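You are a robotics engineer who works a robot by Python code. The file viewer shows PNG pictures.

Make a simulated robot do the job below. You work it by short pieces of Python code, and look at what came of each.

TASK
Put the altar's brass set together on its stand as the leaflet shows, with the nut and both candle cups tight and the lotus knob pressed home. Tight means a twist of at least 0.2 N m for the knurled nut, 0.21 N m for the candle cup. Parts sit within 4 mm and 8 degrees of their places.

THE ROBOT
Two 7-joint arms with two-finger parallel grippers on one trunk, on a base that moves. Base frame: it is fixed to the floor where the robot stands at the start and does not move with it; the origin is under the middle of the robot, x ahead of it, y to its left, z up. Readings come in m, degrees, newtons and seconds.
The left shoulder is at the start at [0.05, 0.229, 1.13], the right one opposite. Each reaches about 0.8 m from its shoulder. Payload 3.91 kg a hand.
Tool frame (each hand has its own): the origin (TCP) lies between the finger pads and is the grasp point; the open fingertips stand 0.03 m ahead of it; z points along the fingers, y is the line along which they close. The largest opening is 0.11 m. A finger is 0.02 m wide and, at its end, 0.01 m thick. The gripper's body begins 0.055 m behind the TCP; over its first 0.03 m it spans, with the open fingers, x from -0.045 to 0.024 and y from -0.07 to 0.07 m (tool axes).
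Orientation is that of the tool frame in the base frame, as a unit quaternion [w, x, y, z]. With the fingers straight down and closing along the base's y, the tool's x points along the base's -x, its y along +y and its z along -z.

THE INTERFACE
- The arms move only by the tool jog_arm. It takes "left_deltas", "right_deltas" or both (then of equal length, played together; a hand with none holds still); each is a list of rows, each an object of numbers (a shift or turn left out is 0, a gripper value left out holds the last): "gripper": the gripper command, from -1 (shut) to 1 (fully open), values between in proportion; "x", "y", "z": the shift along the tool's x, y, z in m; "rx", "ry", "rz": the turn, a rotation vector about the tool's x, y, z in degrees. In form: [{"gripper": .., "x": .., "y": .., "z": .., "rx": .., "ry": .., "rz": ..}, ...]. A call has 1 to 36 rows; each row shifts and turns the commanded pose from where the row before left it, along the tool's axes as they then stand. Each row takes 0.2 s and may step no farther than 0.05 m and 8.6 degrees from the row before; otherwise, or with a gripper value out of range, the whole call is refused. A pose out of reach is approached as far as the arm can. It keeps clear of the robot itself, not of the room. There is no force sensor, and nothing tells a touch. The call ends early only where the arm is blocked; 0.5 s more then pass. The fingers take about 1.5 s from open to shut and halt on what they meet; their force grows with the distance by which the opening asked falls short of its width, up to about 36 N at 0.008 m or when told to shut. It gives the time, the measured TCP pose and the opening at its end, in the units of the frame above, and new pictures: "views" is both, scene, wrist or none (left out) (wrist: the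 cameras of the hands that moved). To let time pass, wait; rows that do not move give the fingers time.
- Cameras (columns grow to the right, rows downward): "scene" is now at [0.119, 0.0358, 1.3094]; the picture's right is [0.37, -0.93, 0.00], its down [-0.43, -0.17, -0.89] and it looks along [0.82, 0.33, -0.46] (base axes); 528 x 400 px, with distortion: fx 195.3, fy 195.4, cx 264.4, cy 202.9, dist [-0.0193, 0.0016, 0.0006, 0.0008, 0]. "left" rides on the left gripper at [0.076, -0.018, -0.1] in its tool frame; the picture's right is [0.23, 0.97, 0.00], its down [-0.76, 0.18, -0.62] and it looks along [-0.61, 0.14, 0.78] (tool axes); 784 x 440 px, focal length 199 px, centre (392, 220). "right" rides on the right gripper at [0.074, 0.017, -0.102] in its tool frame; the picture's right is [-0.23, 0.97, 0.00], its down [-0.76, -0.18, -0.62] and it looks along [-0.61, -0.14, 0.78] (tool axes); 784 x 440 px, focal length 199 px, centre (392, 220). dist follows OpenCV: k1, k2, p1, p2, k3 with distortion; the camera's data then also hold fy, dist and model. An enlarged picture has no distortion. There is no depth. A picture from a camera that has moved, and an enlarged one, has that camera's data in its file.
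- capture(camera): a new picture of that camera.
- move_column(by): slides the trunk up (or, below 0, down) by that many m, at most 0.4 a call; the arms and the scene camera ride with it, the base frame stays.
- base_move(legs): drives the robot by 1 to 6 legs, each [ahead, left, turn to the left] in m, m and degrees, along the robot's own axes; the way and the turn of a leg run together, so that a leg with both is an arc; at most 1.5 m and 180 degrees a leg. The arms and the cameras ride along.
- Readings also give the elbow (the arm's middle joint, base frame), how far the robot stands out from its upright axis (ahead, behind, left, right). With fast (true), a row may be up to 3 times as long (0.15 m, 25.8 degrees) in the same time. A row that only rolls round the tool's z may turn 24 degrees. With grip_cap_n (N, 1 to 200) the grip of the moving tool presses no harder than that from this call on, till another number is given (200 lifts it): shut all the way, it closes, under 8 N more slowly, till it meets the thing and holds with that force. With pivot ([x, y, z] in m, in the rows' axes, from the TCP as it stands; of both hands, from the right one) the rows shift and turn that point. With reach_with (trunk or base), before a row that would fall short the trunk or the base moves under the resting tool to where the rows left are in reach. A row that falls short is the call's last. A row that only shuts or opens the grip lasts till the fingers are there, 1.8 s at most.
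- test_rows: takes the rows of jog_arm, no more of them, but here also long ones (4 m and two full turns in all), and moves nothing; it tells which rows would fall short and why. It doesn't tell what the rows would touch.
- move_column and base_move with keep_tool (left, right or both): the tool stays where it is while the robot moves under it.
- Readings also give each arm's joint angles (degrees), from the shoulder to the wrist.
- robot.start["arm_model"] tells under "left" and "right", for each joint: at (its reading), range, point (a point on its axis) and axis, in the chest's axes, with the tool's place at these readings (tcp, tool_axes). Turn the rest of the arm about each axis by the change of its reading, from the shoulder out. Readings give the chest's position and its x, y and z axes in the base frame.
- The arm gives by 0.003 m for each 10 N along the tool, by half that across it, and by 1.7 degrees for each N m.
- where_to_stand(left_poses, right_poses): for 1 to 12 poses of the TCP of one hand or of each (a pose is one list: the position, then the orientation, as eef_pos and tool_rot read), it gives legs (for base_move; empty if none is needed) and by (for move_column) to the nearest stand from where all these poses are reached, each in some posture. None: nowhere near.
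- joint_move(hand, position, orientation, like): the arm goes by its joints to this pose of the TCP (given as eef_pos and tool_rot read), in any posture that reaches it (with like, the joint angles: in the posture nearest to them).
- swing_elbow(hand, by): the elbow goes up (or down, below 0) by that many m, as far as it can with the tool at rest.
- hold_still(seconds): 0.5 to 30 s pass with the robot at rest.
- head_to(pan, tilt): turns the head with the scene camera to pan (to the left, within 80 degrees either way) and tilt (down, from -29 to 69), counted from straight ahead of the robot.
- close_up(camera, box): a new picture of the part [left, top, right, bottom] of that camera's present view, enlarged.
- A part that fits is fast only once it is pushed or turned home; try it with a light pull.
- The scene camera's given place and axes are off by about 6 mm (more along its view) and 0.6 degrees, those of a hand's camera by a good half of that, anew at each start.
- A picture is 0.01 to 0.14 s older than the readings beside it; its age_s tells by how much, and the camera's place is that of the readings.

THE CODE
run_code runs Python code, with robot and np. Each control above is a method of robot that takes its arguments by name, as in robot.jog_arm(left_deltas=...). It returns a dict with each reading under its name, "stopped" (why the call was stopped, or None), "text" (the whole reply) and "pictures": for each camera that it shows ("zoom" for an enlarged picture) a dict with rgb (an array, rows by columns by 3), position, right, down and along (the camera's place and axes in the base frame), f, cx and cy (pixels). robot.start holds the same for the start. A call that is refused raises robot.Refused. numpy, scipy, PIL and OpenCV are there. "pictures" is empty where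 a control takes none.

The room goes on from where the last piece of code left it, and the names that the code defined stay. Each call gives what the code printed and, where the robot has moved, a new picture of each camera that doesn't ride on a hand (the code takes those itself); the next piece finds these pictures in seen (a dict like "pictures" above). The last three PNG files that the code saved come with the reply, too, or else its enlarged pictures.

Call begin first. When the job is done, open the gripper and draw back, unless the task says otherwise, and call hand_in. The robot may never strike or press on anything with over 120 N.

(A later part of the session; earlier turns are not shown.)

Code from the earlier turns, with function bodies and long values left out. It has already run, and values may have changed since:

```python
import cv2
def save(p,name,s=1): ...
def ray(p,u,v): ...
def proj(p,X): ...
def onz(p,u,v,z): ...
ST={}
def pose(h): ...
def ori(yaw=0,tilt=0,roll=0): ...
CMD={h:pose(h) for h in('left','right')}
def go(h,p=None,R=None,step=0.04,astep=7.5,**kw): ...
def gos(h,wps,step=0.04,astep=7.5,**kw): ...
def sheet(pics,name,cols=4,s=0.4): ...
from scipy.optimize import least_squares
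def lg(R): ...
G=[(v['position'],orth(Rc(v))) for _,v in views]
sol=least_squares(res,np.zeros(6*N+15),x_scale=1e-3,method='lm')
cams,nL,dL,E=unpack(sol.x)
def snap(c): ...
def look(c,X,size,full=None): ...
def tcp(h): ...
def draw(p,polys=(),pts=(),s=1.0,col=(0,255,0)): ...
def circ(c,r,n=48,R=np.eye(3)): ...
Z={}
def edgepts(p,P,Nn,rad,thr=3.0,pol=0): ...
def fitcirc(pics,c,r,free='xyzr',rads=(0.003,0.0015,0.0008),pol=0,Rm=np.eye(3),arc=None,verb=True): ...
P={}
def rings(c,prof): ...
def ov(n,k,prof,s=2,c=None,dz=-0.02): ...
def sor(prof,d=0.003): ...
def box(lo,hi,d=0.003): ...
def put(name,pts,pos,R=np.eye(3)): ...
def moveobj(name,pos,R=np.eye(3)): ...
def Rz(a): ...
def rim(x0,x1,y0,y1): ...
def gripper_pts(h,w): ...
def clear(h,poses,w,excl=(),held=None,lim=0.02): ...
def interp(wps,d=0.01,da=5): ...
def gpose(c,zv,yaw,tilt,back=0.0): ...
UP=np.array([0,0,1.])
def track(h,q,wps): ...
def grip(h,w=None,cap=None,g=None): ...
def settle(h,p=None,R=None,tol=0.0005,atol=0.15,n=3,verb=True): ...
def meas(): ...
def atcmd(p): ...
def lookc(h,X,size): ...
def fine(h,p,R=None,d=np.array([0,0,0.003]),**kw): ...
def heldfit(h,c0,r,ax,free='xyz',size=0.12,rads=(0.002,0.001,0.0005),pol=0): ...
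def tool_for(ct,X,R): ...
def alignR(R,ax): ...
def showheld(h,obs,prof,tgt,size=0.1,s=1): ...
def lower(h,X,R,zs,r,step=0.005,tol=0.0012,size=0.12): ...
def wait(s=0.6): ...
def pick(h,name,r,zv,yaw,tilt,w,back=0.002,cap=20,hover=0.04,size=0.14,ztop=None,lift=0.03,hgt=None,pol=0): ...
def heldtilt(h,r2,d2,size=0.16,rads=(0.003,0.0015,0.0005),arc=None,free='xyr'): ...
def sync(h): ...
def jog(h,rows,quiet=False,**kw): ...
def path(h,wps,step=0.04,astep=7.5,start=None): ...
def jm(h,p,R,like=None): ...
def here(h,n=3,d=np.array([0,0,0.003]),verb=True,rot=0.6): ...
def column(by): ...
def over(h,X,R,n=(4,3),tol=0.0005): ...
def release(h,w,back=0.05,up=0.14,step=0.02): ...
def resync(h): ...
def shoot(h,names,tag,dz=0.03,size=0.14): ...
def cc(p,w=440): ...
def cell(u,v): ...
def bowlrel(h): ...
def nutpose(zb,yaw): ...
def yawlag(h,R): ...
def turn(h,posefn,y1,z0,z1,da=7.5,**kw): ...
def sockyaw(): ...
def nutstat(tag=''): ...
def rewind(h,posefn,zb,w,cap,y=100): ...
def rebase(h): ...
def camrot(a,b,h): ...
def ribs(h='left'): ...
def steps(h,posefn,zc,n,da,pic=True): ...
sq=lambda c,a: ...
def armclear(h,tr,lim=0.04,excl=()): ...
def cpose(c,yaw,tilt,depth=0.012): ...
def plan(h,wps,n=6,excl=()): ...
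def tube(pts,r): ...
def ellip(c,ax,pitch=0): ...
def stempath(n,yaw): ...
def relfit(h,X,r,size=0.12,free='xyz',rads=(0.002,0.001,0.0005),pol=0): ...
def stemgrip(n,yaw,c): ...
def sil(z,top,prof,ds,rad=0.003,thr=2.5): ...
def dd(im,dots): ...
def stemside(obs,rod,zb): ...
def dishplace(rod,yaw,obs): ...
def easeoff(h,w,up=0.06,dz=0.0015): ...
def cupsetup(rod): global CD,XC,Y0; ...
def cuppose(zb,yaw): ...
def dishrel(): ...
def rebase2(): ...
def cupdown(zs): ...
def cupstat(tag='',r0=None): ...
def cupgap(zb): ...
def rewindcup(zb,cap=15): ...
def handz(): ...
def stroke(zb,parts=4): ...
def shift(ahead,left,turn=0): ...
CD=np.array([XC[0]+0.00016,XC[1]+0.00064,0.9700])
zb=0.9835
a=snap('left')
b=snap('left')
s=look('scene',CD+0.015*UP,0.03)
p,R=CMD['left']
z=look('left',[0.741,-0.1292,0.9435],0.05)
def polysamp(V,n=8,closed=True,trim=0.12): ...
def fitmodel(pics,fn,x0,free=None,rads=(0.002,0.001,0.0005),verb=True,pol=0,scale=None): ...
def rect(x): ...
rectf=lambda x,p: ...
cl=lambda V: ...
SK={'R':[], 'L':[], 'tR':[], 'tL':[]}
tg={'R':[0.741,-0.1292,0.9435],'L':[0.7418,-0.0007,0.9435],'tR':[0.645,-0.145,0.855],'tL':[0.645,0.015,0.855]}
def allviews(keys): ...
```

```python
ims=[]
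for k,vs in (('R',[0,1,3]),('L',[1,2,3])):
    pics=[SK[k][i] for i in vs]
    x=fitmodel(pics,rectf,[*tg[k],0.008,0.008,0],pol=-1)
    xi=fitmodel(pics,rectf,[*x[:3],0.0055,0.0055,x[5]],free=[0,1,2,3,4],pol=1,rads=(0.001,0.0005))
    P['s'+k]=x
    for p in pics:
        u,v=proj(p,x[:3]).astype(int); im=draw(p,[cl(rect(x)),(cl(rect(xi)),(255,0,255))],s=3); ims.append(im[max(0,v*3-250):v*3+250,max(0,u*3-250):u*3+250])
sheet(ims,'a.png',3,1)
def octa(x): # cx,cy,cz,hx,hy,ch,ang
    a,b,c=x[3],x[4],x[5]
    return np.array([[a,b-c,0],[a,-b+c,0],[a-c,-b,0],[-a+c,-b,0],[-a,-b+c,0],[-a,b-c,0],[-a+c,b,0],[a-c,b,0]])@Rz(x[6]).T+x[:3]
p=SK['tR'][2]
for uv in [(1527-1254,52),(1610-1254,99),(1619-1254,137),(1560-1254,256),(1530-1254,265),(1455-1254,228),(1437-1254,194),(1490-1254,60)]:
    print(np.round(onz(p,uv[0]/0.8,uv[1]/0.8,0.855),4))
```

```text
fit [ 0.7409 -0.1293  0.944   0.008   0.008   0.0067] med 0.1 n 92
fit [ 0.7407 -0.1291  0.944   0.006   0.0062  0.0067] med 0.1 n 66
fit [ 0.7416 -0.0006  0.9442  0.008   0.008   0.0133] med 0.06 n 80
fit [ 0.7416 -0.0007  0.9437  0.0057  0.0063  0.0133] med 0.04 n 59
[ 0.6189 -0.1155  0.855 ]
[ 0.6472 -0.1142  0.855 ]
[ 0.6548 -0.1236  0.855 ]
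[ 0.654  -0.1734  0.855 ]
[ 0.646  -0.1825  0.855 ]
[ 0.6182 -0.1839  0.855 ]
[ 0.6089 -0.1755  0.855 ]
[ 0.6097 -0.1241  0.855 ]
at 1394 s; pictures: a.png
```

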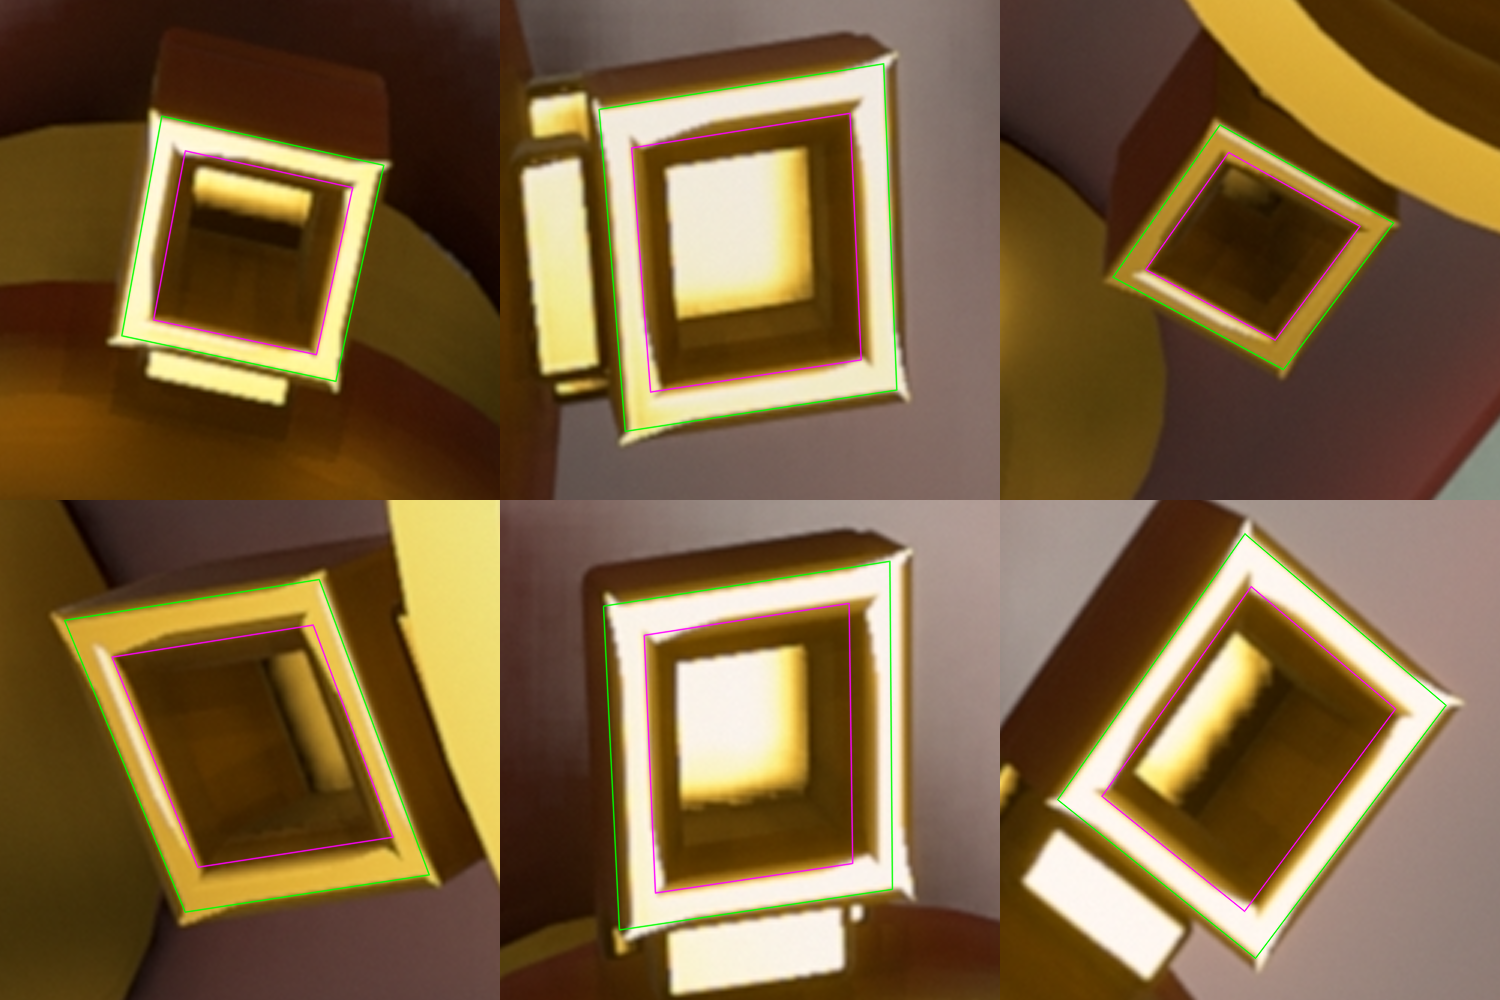

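```python
P['sR']=np.array([0.7409,-0.1293,0.944]); P['sL']=np.array([0.7416,-0.0006,0.944])
go('left',[0.68,0.0,1.12],ori(20,0),step=0.03)
shift(0,0.12)
jm('left',[0.70,0.14,1.12],ori(10,0),ST['left_joint angles'])
for yaw in (90,-90):
    R_=ori(yaw,0)
    print('yaw',yaw)
    r=plan('left',[(np.array([0.794,0.345,0.98]),R_),(np.array([0.794,0.345,0.895]),R_),(np.array([0.794,0.345,1.0]),R_),(np.array([0.76,0.2,1.13]),R_),(np.array([0.741,-0.13,1.13]),R_),(np.array([0.741,-0.13,1.0]),R_)])
print([k for k in Z]); print(Z['ear1'].keys() if 'ear1' in Z else None)
```

```text
left at [ 0.6821 -0.0019  1.1188] err mm [ 2.1 -1.9 -1.2] deg [-0.23  0.11 -1.05] open 0.0378 t 1396.4
None
base [ 0.2183 -0.0677 -0.2   ] chest [ 0.2166 -0.0707  1.1589]
left jm [0.7    0.1406 1.1205] [0.  0.6 0.5] [-0.22  0.13 -0.09] [115.2, 41.8, -98.4, 90.1, -71.0, 98.6, 58.3] None t 1400.5
yaw 90
margin 13 [ 92.  47. -92.  55. -89.  91.  99.] -> [ 103.   -5. -108.   57.  -68.   82.  148.] elbow z 1.13 {}
margin 10 [ 88.  47. -84.  55.  86. -93. -82.] -> [ 97.  -3. -97.  57. 100. -88. -30.] elbow z 1.12 {}
yaw -90
margin 13 [ 94.  47. -95.  55. -86.  89. -82.] -> [ 101.   -4. -104.   57.  -73.   84.  -31.] elbow z 1.13 {}
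margin 10 [ 89.  47. -85.  55.  87. -93.  98.] -> [  99.   -4. -100.   57.  103.  -87.  149.] elbow z 1.12 {}
['footA', 'ped', 'stem1', 'stem2', 'crane1', 'lid', 'bowl', 'dish1', 'dish2', 'footB', 'rodR', 'rodC', 'rodL', 'crane2', 'turt1', 'turt2', 'cup1', 'cup2', 'lotus', 'nut', 'ear1', 'ear2', 'cand1', 'cand2']
dict_keys(['s', 'l1', 'l2', 'l3', 'l4', 'l5'])
at 1401 s; pictures: scene
```

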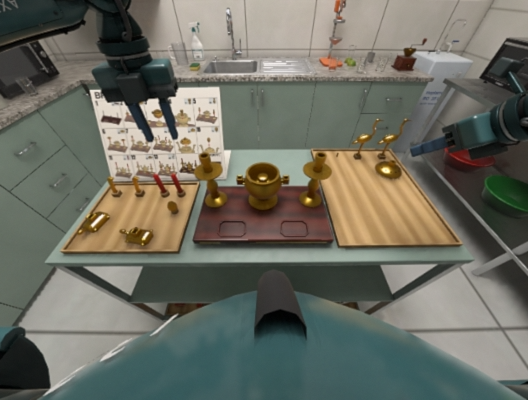

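```python
E={'1':[], '2':[]}; etg={'1':[0.7945,0.425,0.87],'2':[0.794,0.345,0.87]}
def eviews(keys='12',size=0.06):
    f=snap('left')
    for k in keys:
        try: E[k].append(look('left',etg[k],size,f))
        except Exception as e: print(k,e)
gos('left',[([0.68,0.30,1.05],ori(10,30)),([0.69,0.33,0.95],ori(0,60))],step=0.03); wait(); eviews(); print(ST['left_joint angles'])
gos('left',[([0.73,0.34,0.99],ori(20,20)),([0.785,0.345,0.97],ori(90,0))],step=0.03); wait(); eviews(); print(ST['left_joint angles'])
E['2'].append(look('scene',etg['2'],0.06))
sheet(E['2']+E['1'],'a.png',3,0.8)
```

```text
left at [0.6885 0.329  0.9526] err mm [-1.5 -1.   2.6] deg [ 0.03  0.33 -0.2 ] open 0.0378 t 1405.7
[95.3, 91.9, -117.1, 122.7, -163.5, 32.1, 75.1]
left at [0.7847 0.3438 0.972 ] err mm [-0.3 -1.2  2. ] deg [-0.25 -0.04  0.19] open 0.0378 t 1409.9
[100.3, 48.1, -108.2, 59.3, -78.6, 84.4, 99.7]
Traceback (most recent call last):
  File "code129", line 9, in <module>
    E['2'].append(look('scene',etg['2'],0.06))
                  ~~~~^^^^^^^^^^^^^^^^^^^^^^^
  File "code24", line 16, in look
    full=full or snap(c)
                 ~~~~^^^
  File "code24", line 13, in snap
    def snap(c): return fix(c,cap(c))
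                        ~~~^^^^^^^^^^
  File "code24", line 10, in fix
    R=Rg@E[c][1]; pos=pg+Rg@E[c][0]
         ~^^^
KeyError: 'scene'
at 1411 s; pictures: scene, 3273_zoom.png, 3277_zoom.png, 3278_zoom.png
```

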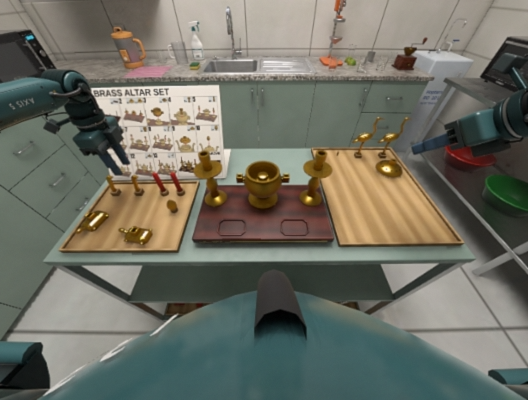

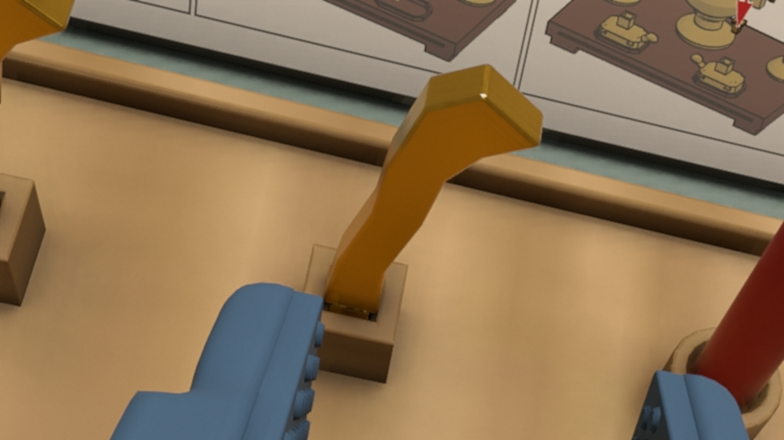

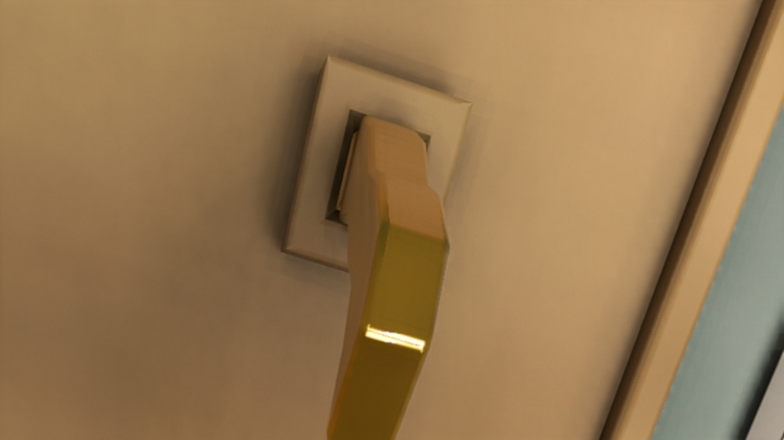

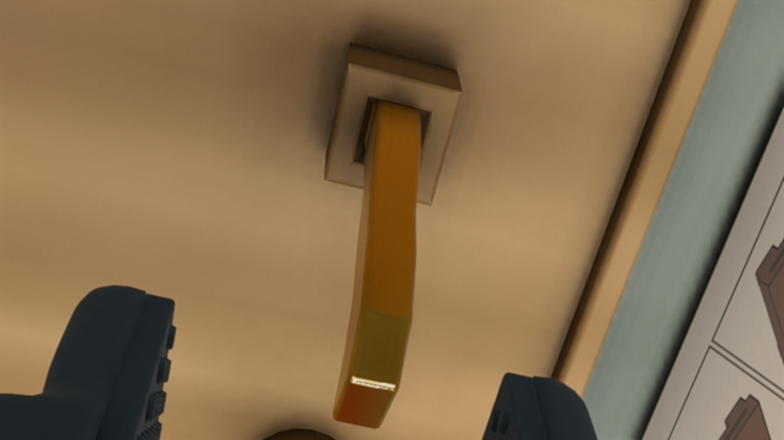

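```python
EV=E
import linecache
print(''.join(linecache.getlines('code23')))
try:
    Es=(G[-1][1].T@(cams[-1][0]-G[-1][0]),G[-1][1].T@cams[-1][1]); print(Es[0]*1000,np.degrees(lg(Es[1])))
except Exception as e: print('fail',e)
print(type(G),type(cams),type(sol))
```

```text
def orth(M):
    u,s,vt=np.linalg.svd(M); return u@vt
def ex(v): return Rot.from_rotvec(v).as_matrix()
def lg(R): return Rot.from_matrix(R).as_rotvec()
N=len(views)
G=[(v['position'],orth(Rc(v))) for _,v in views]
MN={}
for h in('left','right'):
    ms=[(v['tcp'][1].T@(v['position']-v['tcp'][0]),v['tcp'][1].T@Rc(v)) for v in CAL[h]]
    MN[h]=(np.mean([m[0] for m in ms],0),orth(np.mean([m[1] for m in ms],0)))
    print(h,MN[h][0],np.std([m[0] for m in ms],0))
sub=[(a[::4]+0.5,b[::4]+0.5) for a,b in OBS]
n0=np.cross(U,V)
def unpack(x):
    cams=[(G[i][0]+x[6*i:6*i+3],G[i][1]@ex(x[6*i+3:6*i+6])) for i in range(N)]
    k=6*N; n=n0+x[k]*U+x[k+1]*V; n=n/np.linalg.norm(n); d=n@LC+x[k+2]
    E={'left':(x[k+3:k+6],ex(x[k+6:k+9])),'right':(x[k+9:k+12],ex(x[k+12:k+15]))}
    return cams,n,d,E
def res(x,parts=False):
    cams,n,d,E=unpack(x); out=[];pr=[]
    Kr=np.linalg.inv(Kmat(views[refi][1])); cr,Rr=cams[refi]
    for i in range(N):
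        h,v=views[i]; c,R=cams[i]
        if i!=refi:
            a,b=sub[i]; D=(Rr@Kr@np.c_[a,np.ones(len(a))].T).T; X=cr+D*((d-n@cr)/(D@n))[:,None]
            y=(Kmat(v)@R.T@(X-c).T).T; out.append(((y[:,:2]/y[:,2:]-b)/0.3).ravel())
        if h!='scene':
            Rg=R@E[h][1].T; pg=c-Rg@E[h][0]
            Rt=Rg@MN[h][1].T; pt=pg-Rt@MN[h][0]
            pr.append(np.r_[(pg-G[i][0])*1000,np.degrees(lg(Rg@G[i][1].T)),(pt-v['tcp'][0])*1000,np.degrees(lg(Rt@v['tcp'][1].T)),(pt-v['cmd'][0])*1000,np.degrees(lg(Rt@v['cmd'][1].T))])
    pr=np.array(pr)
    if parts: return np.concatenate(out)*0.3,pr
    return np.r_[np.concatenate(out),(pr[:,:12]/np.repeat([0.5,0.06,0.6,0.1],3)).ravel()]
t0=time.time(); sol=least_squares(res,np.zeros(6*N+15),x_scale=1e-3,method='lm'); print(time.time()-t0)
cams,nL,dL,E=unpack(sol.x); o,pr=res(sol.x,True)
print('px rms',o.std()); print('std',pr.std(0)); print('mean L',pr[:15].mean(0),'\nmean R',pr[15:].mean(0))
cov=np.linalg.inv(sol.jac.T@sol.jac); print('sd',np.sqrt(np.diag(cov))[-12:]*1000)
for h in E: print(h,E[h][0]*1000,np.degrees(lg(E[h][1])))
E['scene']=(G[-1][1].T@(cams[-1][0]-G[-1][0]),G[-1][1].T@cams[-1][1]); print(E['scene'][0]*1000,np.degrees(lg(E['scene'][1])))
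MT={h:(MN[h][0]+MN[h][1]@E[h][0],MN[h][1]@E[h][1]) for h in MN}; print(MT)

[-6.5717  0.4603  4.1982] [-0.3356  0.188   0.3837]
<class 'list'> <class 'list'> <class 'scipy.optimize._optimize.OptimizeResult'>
at 1411 s; pictures: none, as the robot has not moved
```

```python
E={'scene':Es}
s=look('scene',P['sL'],0.04); im0=draw(s,[cl(rect([*P['sL'],0.009,0.009,0]))],s=1)
p=EV['2'][1]
hold={}
x=fitmodel([EV['2'][0],EV['2'][1]],rectf,[0.794,0.350,0.8415,0.0105,0.0105,0.5],rads=(0.002,0.001,0.0005)); hold['2']=x
x1=fitmodel([EV['1'][0],EV['1'][1]],rectf,[0.7945,0.430,0.8415,0.0105,0.0105,0.5],rads=(0.002,0.001,0.0005)); hold['1']=x1
ims=[im0]+[draw(p,[cl(rect(x))]) for p in EV['2']]+[draw(p,[cl(rect(x1))]) for p in EV['1']]
sheet(ims,'a.png',3,0.8)
p=EV['2'][0]
def onx(p,u,v,x):
    o,d=ray(p,u,v); return o+d*(x-o[0])/d[0]
for uv in [(486,97),(540,122),(538,146),(483,157),(445,184),(423,222),(385,270),(376,308),(327,298),(340,258),(372,212),(392,160),(424,112)]:
    print(uv,np.round((onx(p,*uv,x[0]-0.0035)-x[:3])*1000,1))
```

```text
fit [ 0.7931  0.3508  0.8456  0.0104  0.0108 -0.3609] med 0.02 n 41
fit [ 0.7936  0.4299  0.8453  0.0105  0.0109 -0.0757] med 0.02 n 39
(486, 97) [ -3.5 -17.8  64.8]
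(540, 122) [ -3.5 -27.5  62.3]
(538, 146) [ -3.5 -28.3  57. ]
(483, 157) [ -3.5 -19.7  51.5]
(445, 184) [ -3.5 -14.3  42.8]
(423, 222) [ -3.5 -11.8  31.5]
(385, 270) [-3.5 -6.3 14.8]
(376, 308) [-3.5 -5.7  1.7]
(327, 298) [-3.5  4.6  1.4]
(340, 258) [-3.5  2.9 15.5]
(372, 212) [-3.5 -2.1 31. ]
(392, 160) [-3.5 -4.3 45.6]
(424, 112) [-3.5 -8.4 58.4]
at 1411 s; pictures: a.png
```

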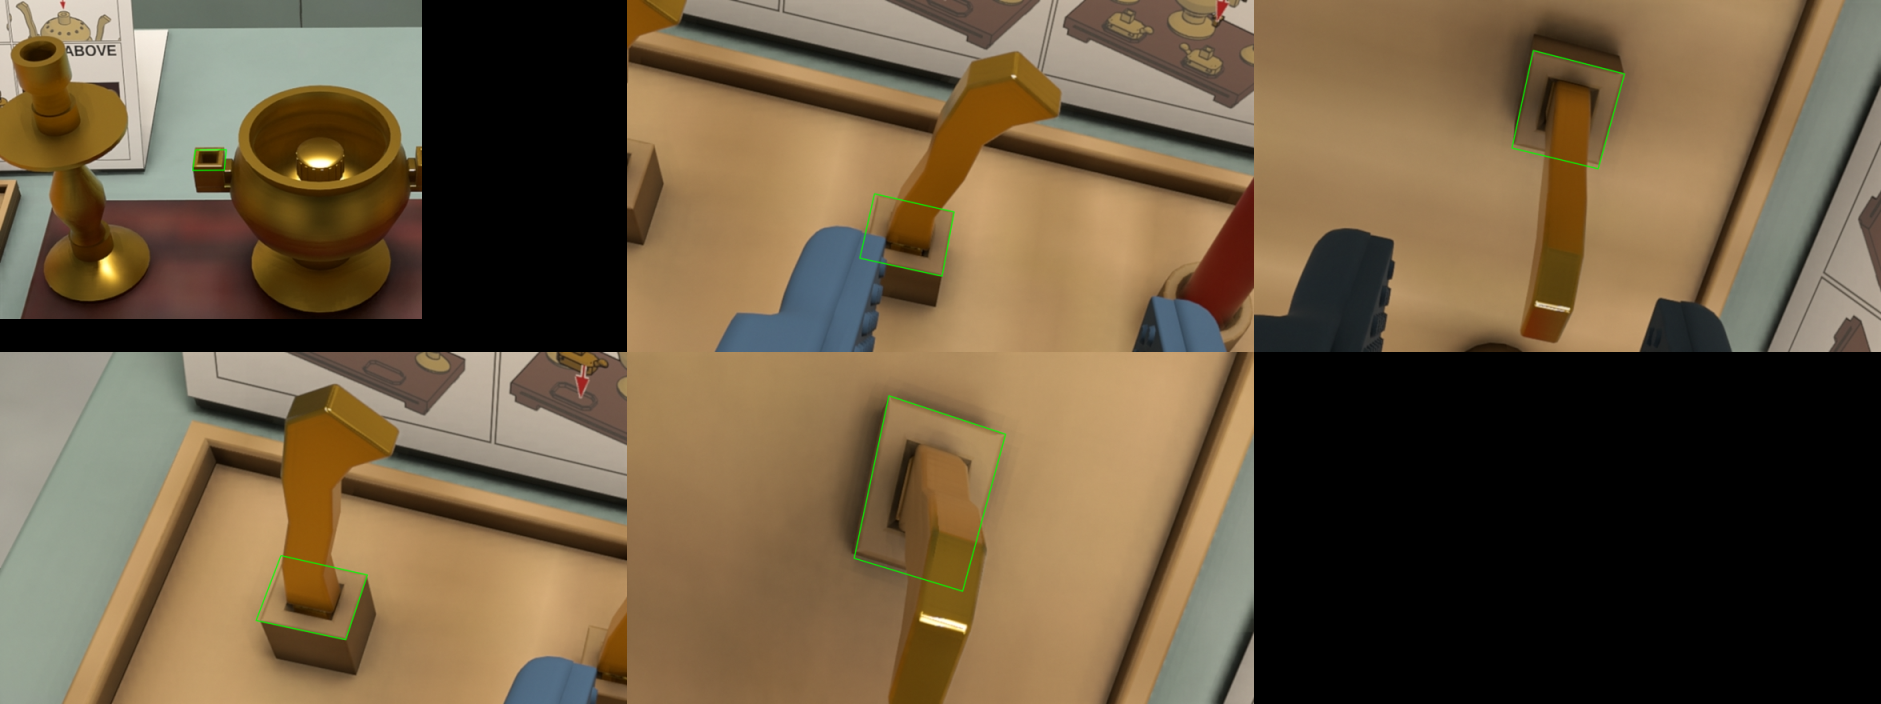

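```python
hold['2']=np.array([0.7931,0.3508,0.8455]); hold['1']=np.array([0.7936,0.4299,0.8455])
def earpick(k,yaw=90):
    h='left'; c=hold[k].copy(); R_=ori(yaw,0); pg=c+[0,-0.008,0.052]
    grip(h,0.03); go(h,pg+0.05*UP,R_,step=0.02); here(h,3)
    z=lookc(h,c,0.08); x=fitmodel([z],rectf,[*c,0.0104,0.0108,0.2],free=[0,1]); im0=draw(z,[cl(rect(x))]); pg=x[:3]+[0,-0.008,0.052]
    go(h,pg,R_,step=0.01); wait()
    z=look(h,c,0.1); x=fitmodel([z],rectf,[*c,0.0104,0.0108,0.2],free=[0,1]); t,Rt=z['tcp']; print('holder in tool',np.round(Rt.T@(x[:3]-t)*1000,2))
    return [im0,draw(z,[cl(rect(x))])]
ims=earpick('2'); ims.append(look('scene',etg['2'],0.08)); sheet(ims,'a.png',3,0.8)
```

```text
left opening 0.0298 None
left at [0.7926 0.3426 0.9456] err mm [-0.5 -0.2 -1.9] deg [-0.09 -0.07  0.03] open 0.0298 t 1411.9
  bias [-0.7  0.  -1.2] [-0.07 -0.07  0.  ] sd [0.  0.2 0.4]
fit [0.7929 0.3508 0.8455 0.0104 0.0108 0.2   ] med 0.08 n 23
left at [0.7947 0.3427 0.8985] err mm [ 1.8 -0.   1. ] deg [-0.07  0.09  0.03] open 0.0298 t 1416.9
fit [0.7945 0.3513 0.8455 0.0104 0.0108 0.2   ] med 0.12 n 23
holder in tool [ 8.05 -0.59 53.29]
at 1418 s; pictures: scene, a.png
```

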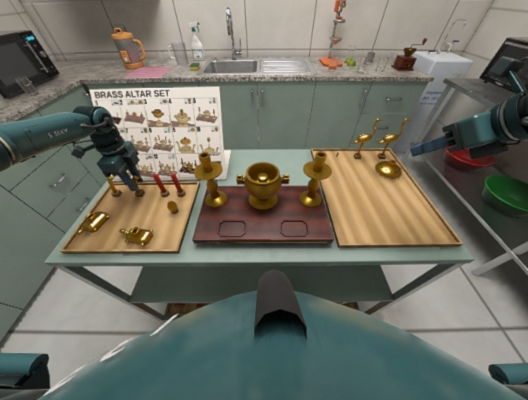

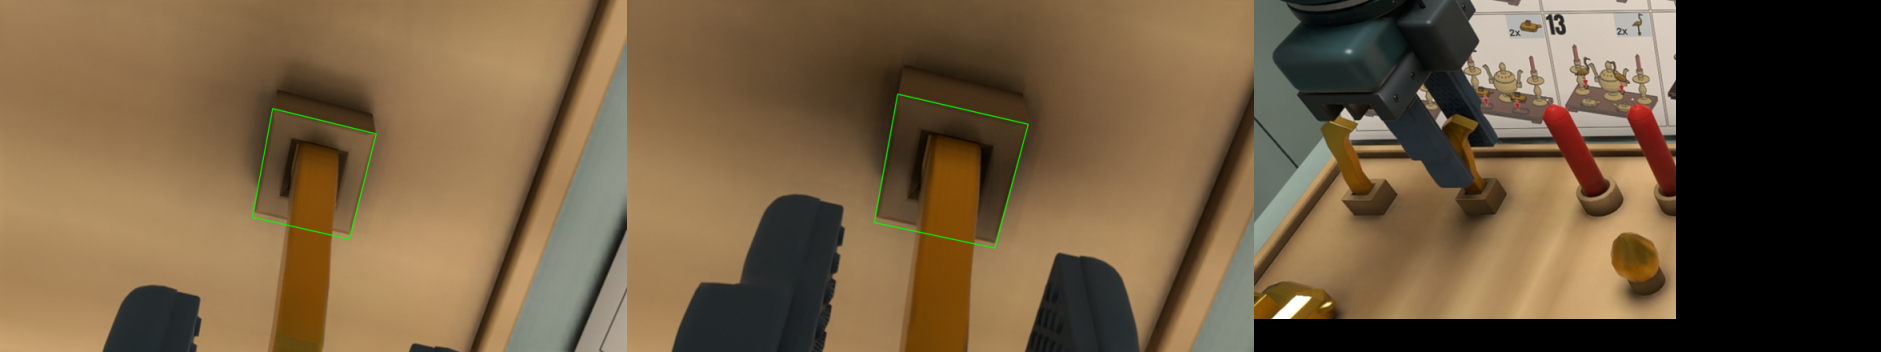

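```python
h='left'
grip(h,g=-1,cap=22); wait(); a=look(h,hold['2'],0.1)
p,R=CMD[h]; go(h,p+0.012*UP,step=0.004); wait(); b=look(h,hold['2'],0.1)
go(h,p+0.045*UP,step=0.008); wait(); t,Rt=tcp(h); c_=look(h,t+Rt@np.array([0.008,0,0.06]),0.08)
s=look('scene',t+Rt@np.array([0.008,0,0.05]),0.05)
sheet([a,b,c_,s],'a.png',2,1)
```

```text
left opening 0.008 None
left at [0.7931 0.3424 0.9109] err mm [ 0.2 -0.4  1.4] deg [-0.34 -0.11 -0.06] open 0.008 t 1420.6
left at [0.7918 0.3418 0.9438] err mm [-1.1 -0.9  1.3] deg [-0.07  0.09  0.03] open 0.008 t 1422.6
at 1423 s; pictures: scene, a.png
```

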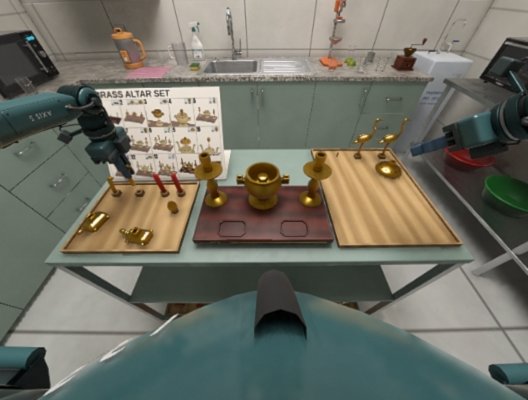

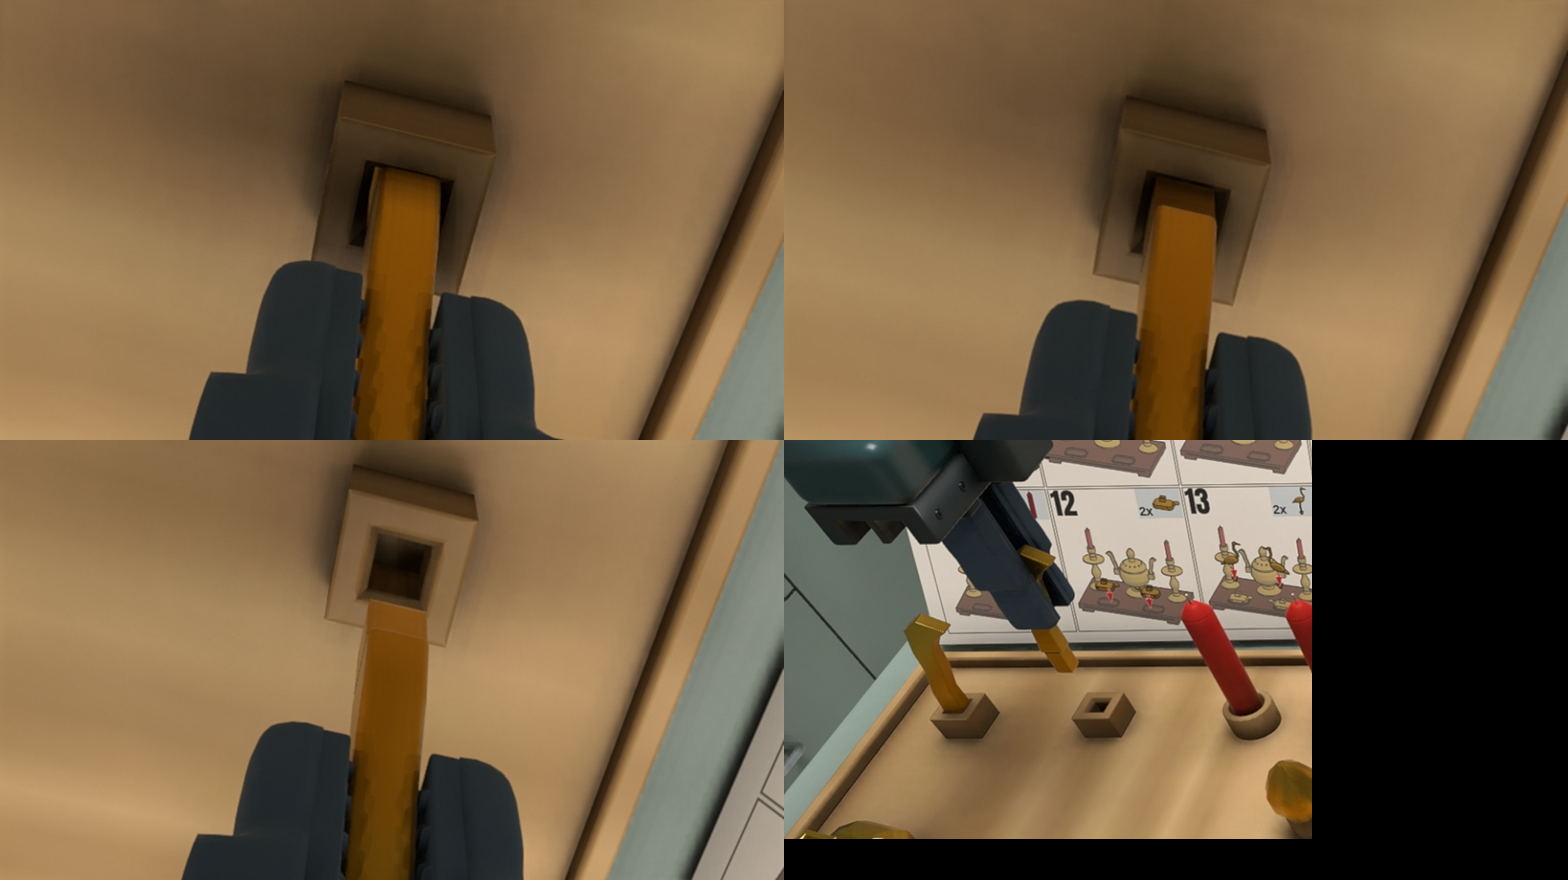

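```python
R_=ori(90,0)
gos(h,[([0.785,0.343,1.0],R_),([0.76,0.30,1.12],R_),([0.745,0.1,1.125],R_),([0.741,-0.137,1.12],R_)],step=0.03)
jm(h,[0.741,-0.1373,1.06],R_,ST['left_joint angles']); go(h,[0.741,-0.1373,1.03],R_,step=0.01); here(h,3)
t,Rt=tcp(h); a=look(h,P['sR']+0.01*UP,0.06); s=look('scene',P['sR']+0.025*UP,0.04); r_=look('right',P['sR']+0.02*UP,0.05)
sheet([a,s,r_],'a.png',2,1.2)
```

```text
left at [ 0.7406 -0.1372  1.1218] err mm [-0.4 -0.2  1.8] deg [-0.07  0.09  0.03] open 0.008 t 1428.1
left jm [ 0.7405 -0.1383  1.0593] [-0.5 -1.  -0.7] [-0.18 -0.14  0.03] [106.6, -6.3, -101.3, 52.1, -69.0, 90.0, 146.9] None t 1429.0
left at [ 0.742  -0.1376  1.0306] err mm [ 1.  -0.3  0.6] deg [-0.16  0.02  0.19] open 0.008 t 1430.0
  bias [ 0.   0.2 -0.1] [-0.07 -0.05 -0.02] sd [0.3 0.2 0.2]
at 1434 s; pictures: scene, a.png
```

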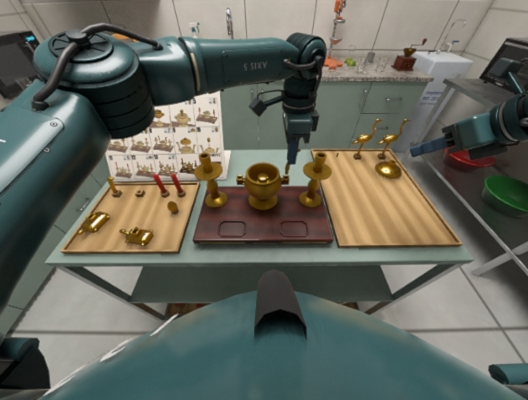

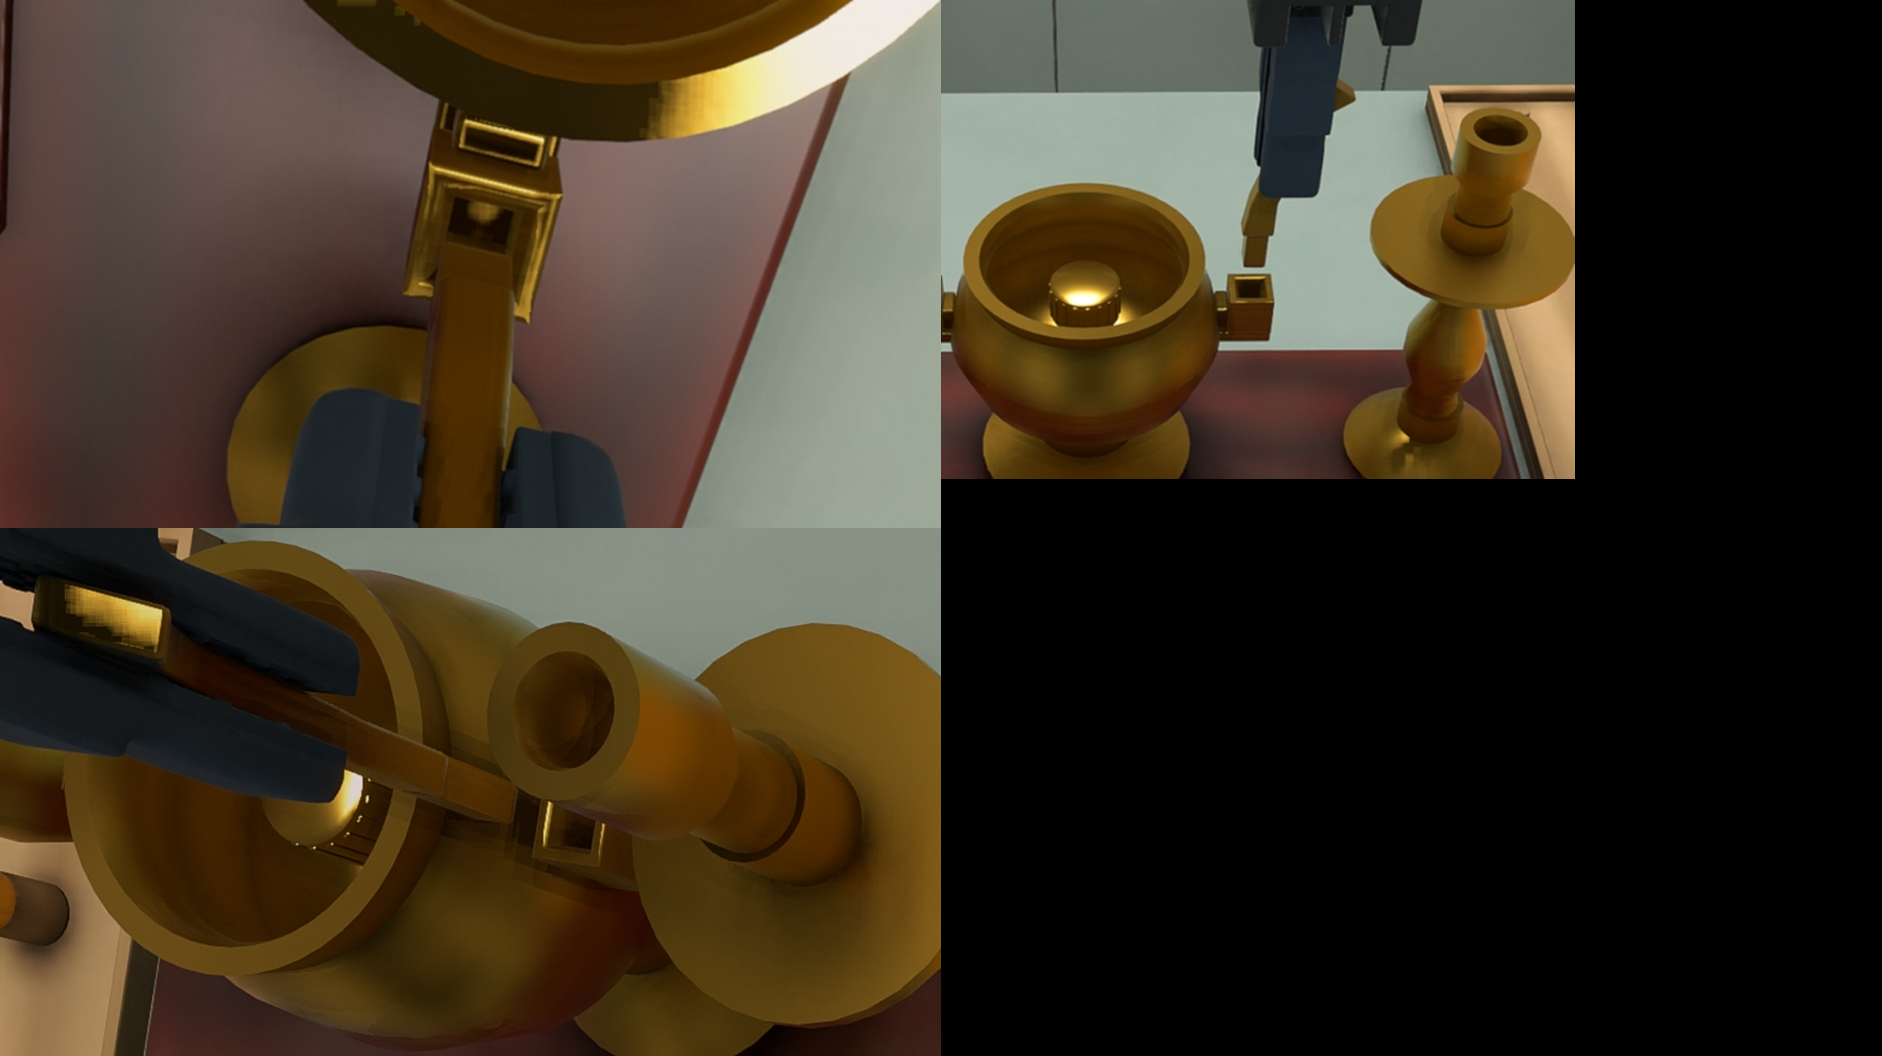

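```python
def box(c0,c1,a,b,Rm):
    q=np.array([[a,b,0],[a,-b,0],[-a,-b,0],[-a,b,0]])@Rm.T
    return [cl(q+c0),cl(q+c1)]+[np.array([c0+k,c1+k]) for k in q]
def crop(im,p,X,s,w=300,hh=300):
    u,v=(proj(p,X)*s).astype(int); return im[max(0,v-hh):v+hh,max(0,u-w):u+w]
def scenefix(s,X,a=0.0088):
    x=fitmodel([s],rectf,[*X,a,a,0.2],free=[0,1],rads=(0.002,0.001,0.0005),verb=False); s2=dict(s); s2['position']=s['position']+(X-x[:3]); print('scene bias',np.round((x[:3]-X)*1000,2)); return s2
def pegview(pics,sock,tip,top,a=0.004):
    t,Rt=pics[0]['tcp']; out=[]
    for p,sc in zip(pics,(2.5,6,3)):
        im=draw(p,box(t+Rt@top,t+Rt@tip,a,a,Rt)+[(cl(rect([*sock,0.0088,0.0088,-0.3])),(255,0,255))],s=sc)
        out.append(crop(im,p,sock+0.014*UP,sc,300,380))
    print('tip - socket',np.round((t+Rt@tip-sock)*1000,2)); return out
s2=scenefix(s,P['sR'])
sheet(pegview([a,s2,r_],P['sR'],np.array([0.008,0,0.0685]),np.array([0.008,0,0.0535])),'a.png',3,1)
```

```text
scene bias [2.42 0.63 0.  ]
tip - socket [ 0.01 -0.08 17.39]
at 1434 s; pictures: a.png
```

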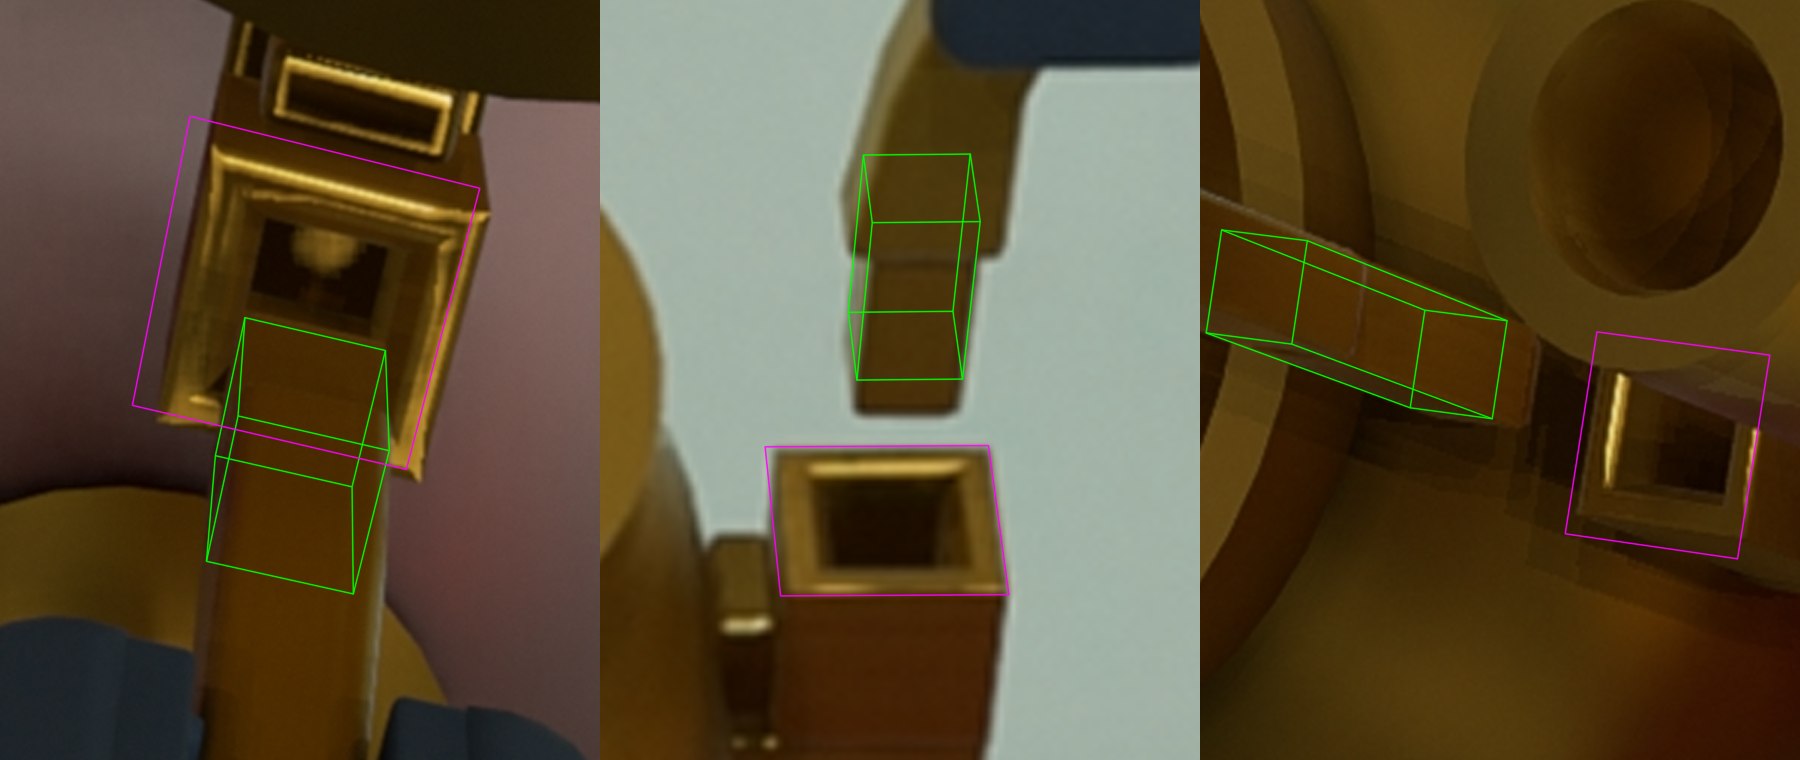

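```python
TIP=np.array([0.008,0,0.072]); TOP=np.array([0.008,0,0.057])
def sockfit(h,sock,a=0.0086,free=[0,1],size=0.08,x0=None,rads=(0.002,0.001,0.0005)):
    z=lookc(h,sock,size); x=fitmodel([z],rectf,[*(sock if x0 is None else x0),a,a,-0.3],free=free,verb=False,rads=rads); return x,z
x,z=sockfit(h,P['sR'],x0=P['sR']+[0.001,-0.001,0]); print((x[:3]-P['sR'])*1000)
save(crop(draw(z,[cl(rect(x))],s=3),z,P['sR'],3),'a.png',1) if False else cv2.imwrite('a.png',crop(draw(z,[cl(rect(x))],s=3),z,P['sR'],3)[...,::-1])
```

```text
[ 1.1495 -1.2654  0.    ]
at 1434 s; pictures: a.png
```

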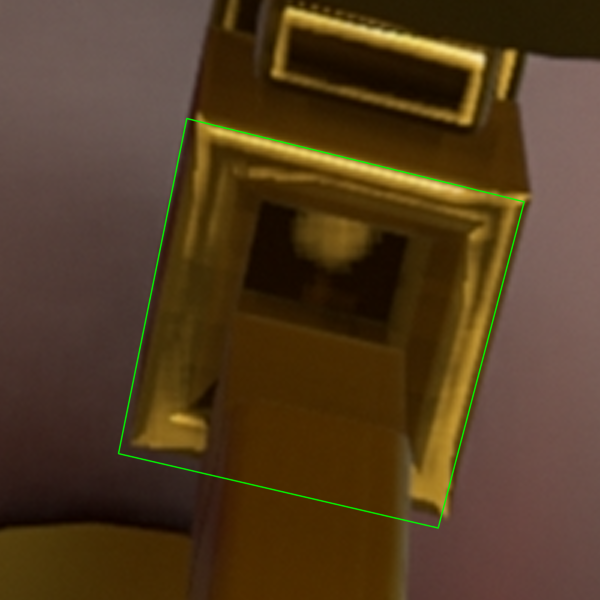

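```python
pt=P['sR']+[0.0012,-0.0005,0]-R_@TIP
go(h,pt+0.003*UP,R_,step=0.005); wait()
a=look(h,P['sR']+0.01*UP,0.06); s=look('scene',P['sR']+0.025*UP,0.04); r_=look('right',P['sR']+0.02*UP,0.05)
sheet(pegview([a,scenefix(s,P['sR']),r_],P['sR'],TIP,TOP),'a.png',3,1)
```

```text
left at [ 0.7423 -0.1378  1.019 ] err mm [ 0.2 -0.   0. ] deg [-0.16  0.02 -0.06] open 0.008 t 1434.4
scene bias [2.43 0.65 0.  ]
tip - socket [1.64 0.17 3.61]
at 1435 s; pictures: scene, a.png
```

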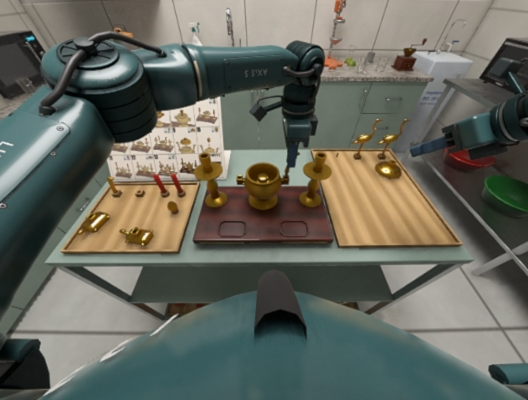

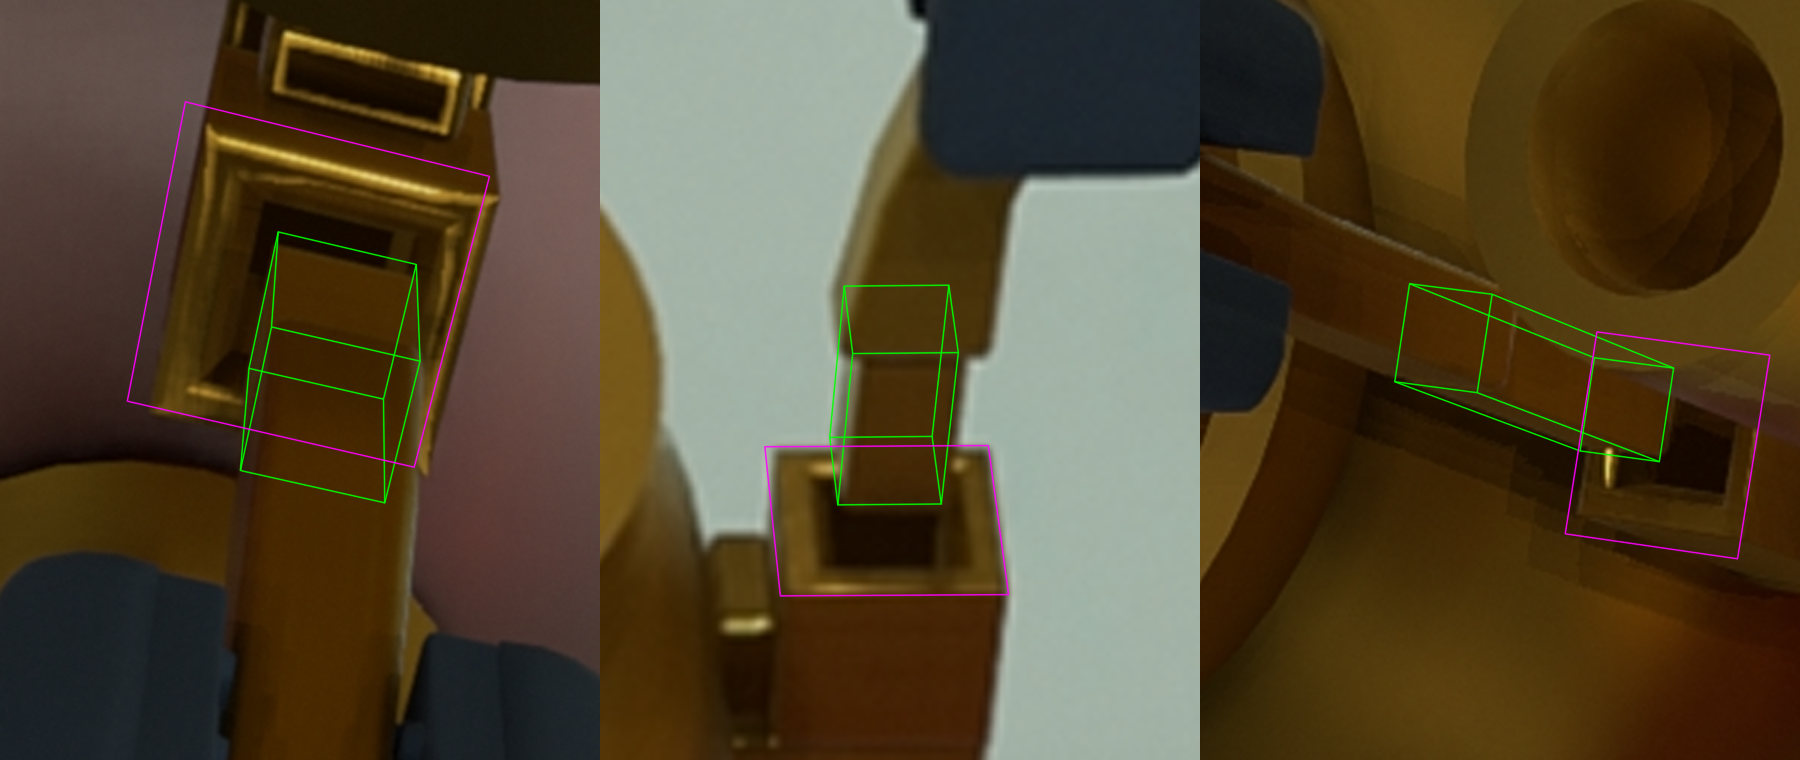

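```python
CB=np.array([0.7415,-0.065,0.9615])
def rimpos(h,C,r,size=0.22,pol=0):
    z=look(h,C,size); t,R=z['tcp']; c,_=fitcirc([z],C,r,free='xyz',verb=False,rads=(0.003,0.001,0.0004),pol=pol); return t-c+C,draw(z,[circ(c,r)])
def descend(h,p,R,dzs,C,r,size=0.22,lim=0.0016,pol=0):
    b0=None
    for dz in dzs:
        go(h,p+dz*UP,R,step=0.003,quiet=True); wait()
        t,im=rimpos(h,C,r,size,pol); e=t-(p+dz*UP)
        if b0 is None: b0=e
        print('dz',round(dz*1000,1),'seen-cmd',np.round(e*1000,2),'read-cmd',np.round((pose(h)[0]-p-dz*UP)*1000,1))
        if e[2]-b0[2]>lim: break
    return dz,im
pt=P['sR']+[0.0008,-0.0003,0]-R_@TIP
dz,im=descend(h,pt,R_,[0.001,-0.002,-0.005,-0.008,-0.011,-0.0135,-0.0155,-0.0175],CB,0.04565)
a=look(h,P['sR']+0.01*UP,0.06); s=look('scene',P['sR']+0.025*UP,0.04); r_=look('right',P['sR']+0.02*UP,0.05)
sheet(pegview([a,s,r_],P['sR'],TIP,TOP),'a.png',3,1); sheet([im],'b.png',1,1)
```

```text
dz 1.0 seen-cmd [-0.89  0.88  0.15] read-cmd [-0.5  0.   0.2]
dz -2.0 seen-cmd [-1.09  0.81  0.34] read-cmd [-0.2 -0.1  1.6]
dz -5.0 seen-cmd [-0.94  1.08  0.54] read-cmd [-1.1  0.2 -0.5]
dz -8.0 seen-cmd [-0.81  0.97  0.31] read-cmd [-0.7 -0.5 -0.3]
dz -11.0 seen-cmd [-0.79  0.83  0.03] read-cmd [2.1 0.1 1.1]
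dz -13.5 seen-cmd [-0.92  0.87  0.28] read-cmd [-0.6 -0.1  0.3]
dz -15.5 seen-cmd [-0.93  0.93  1.24] read-cmd [ 0.5 -1.   0.4]
dz -17.5 seen-cmd [-0.78  0.84  2.81] read-cmd [ 0.5 -1.   2. ]
tip - socket [  0.96  -0.48 -14.88]
at 1444 s; pictures: scene, a.png, b.png
```

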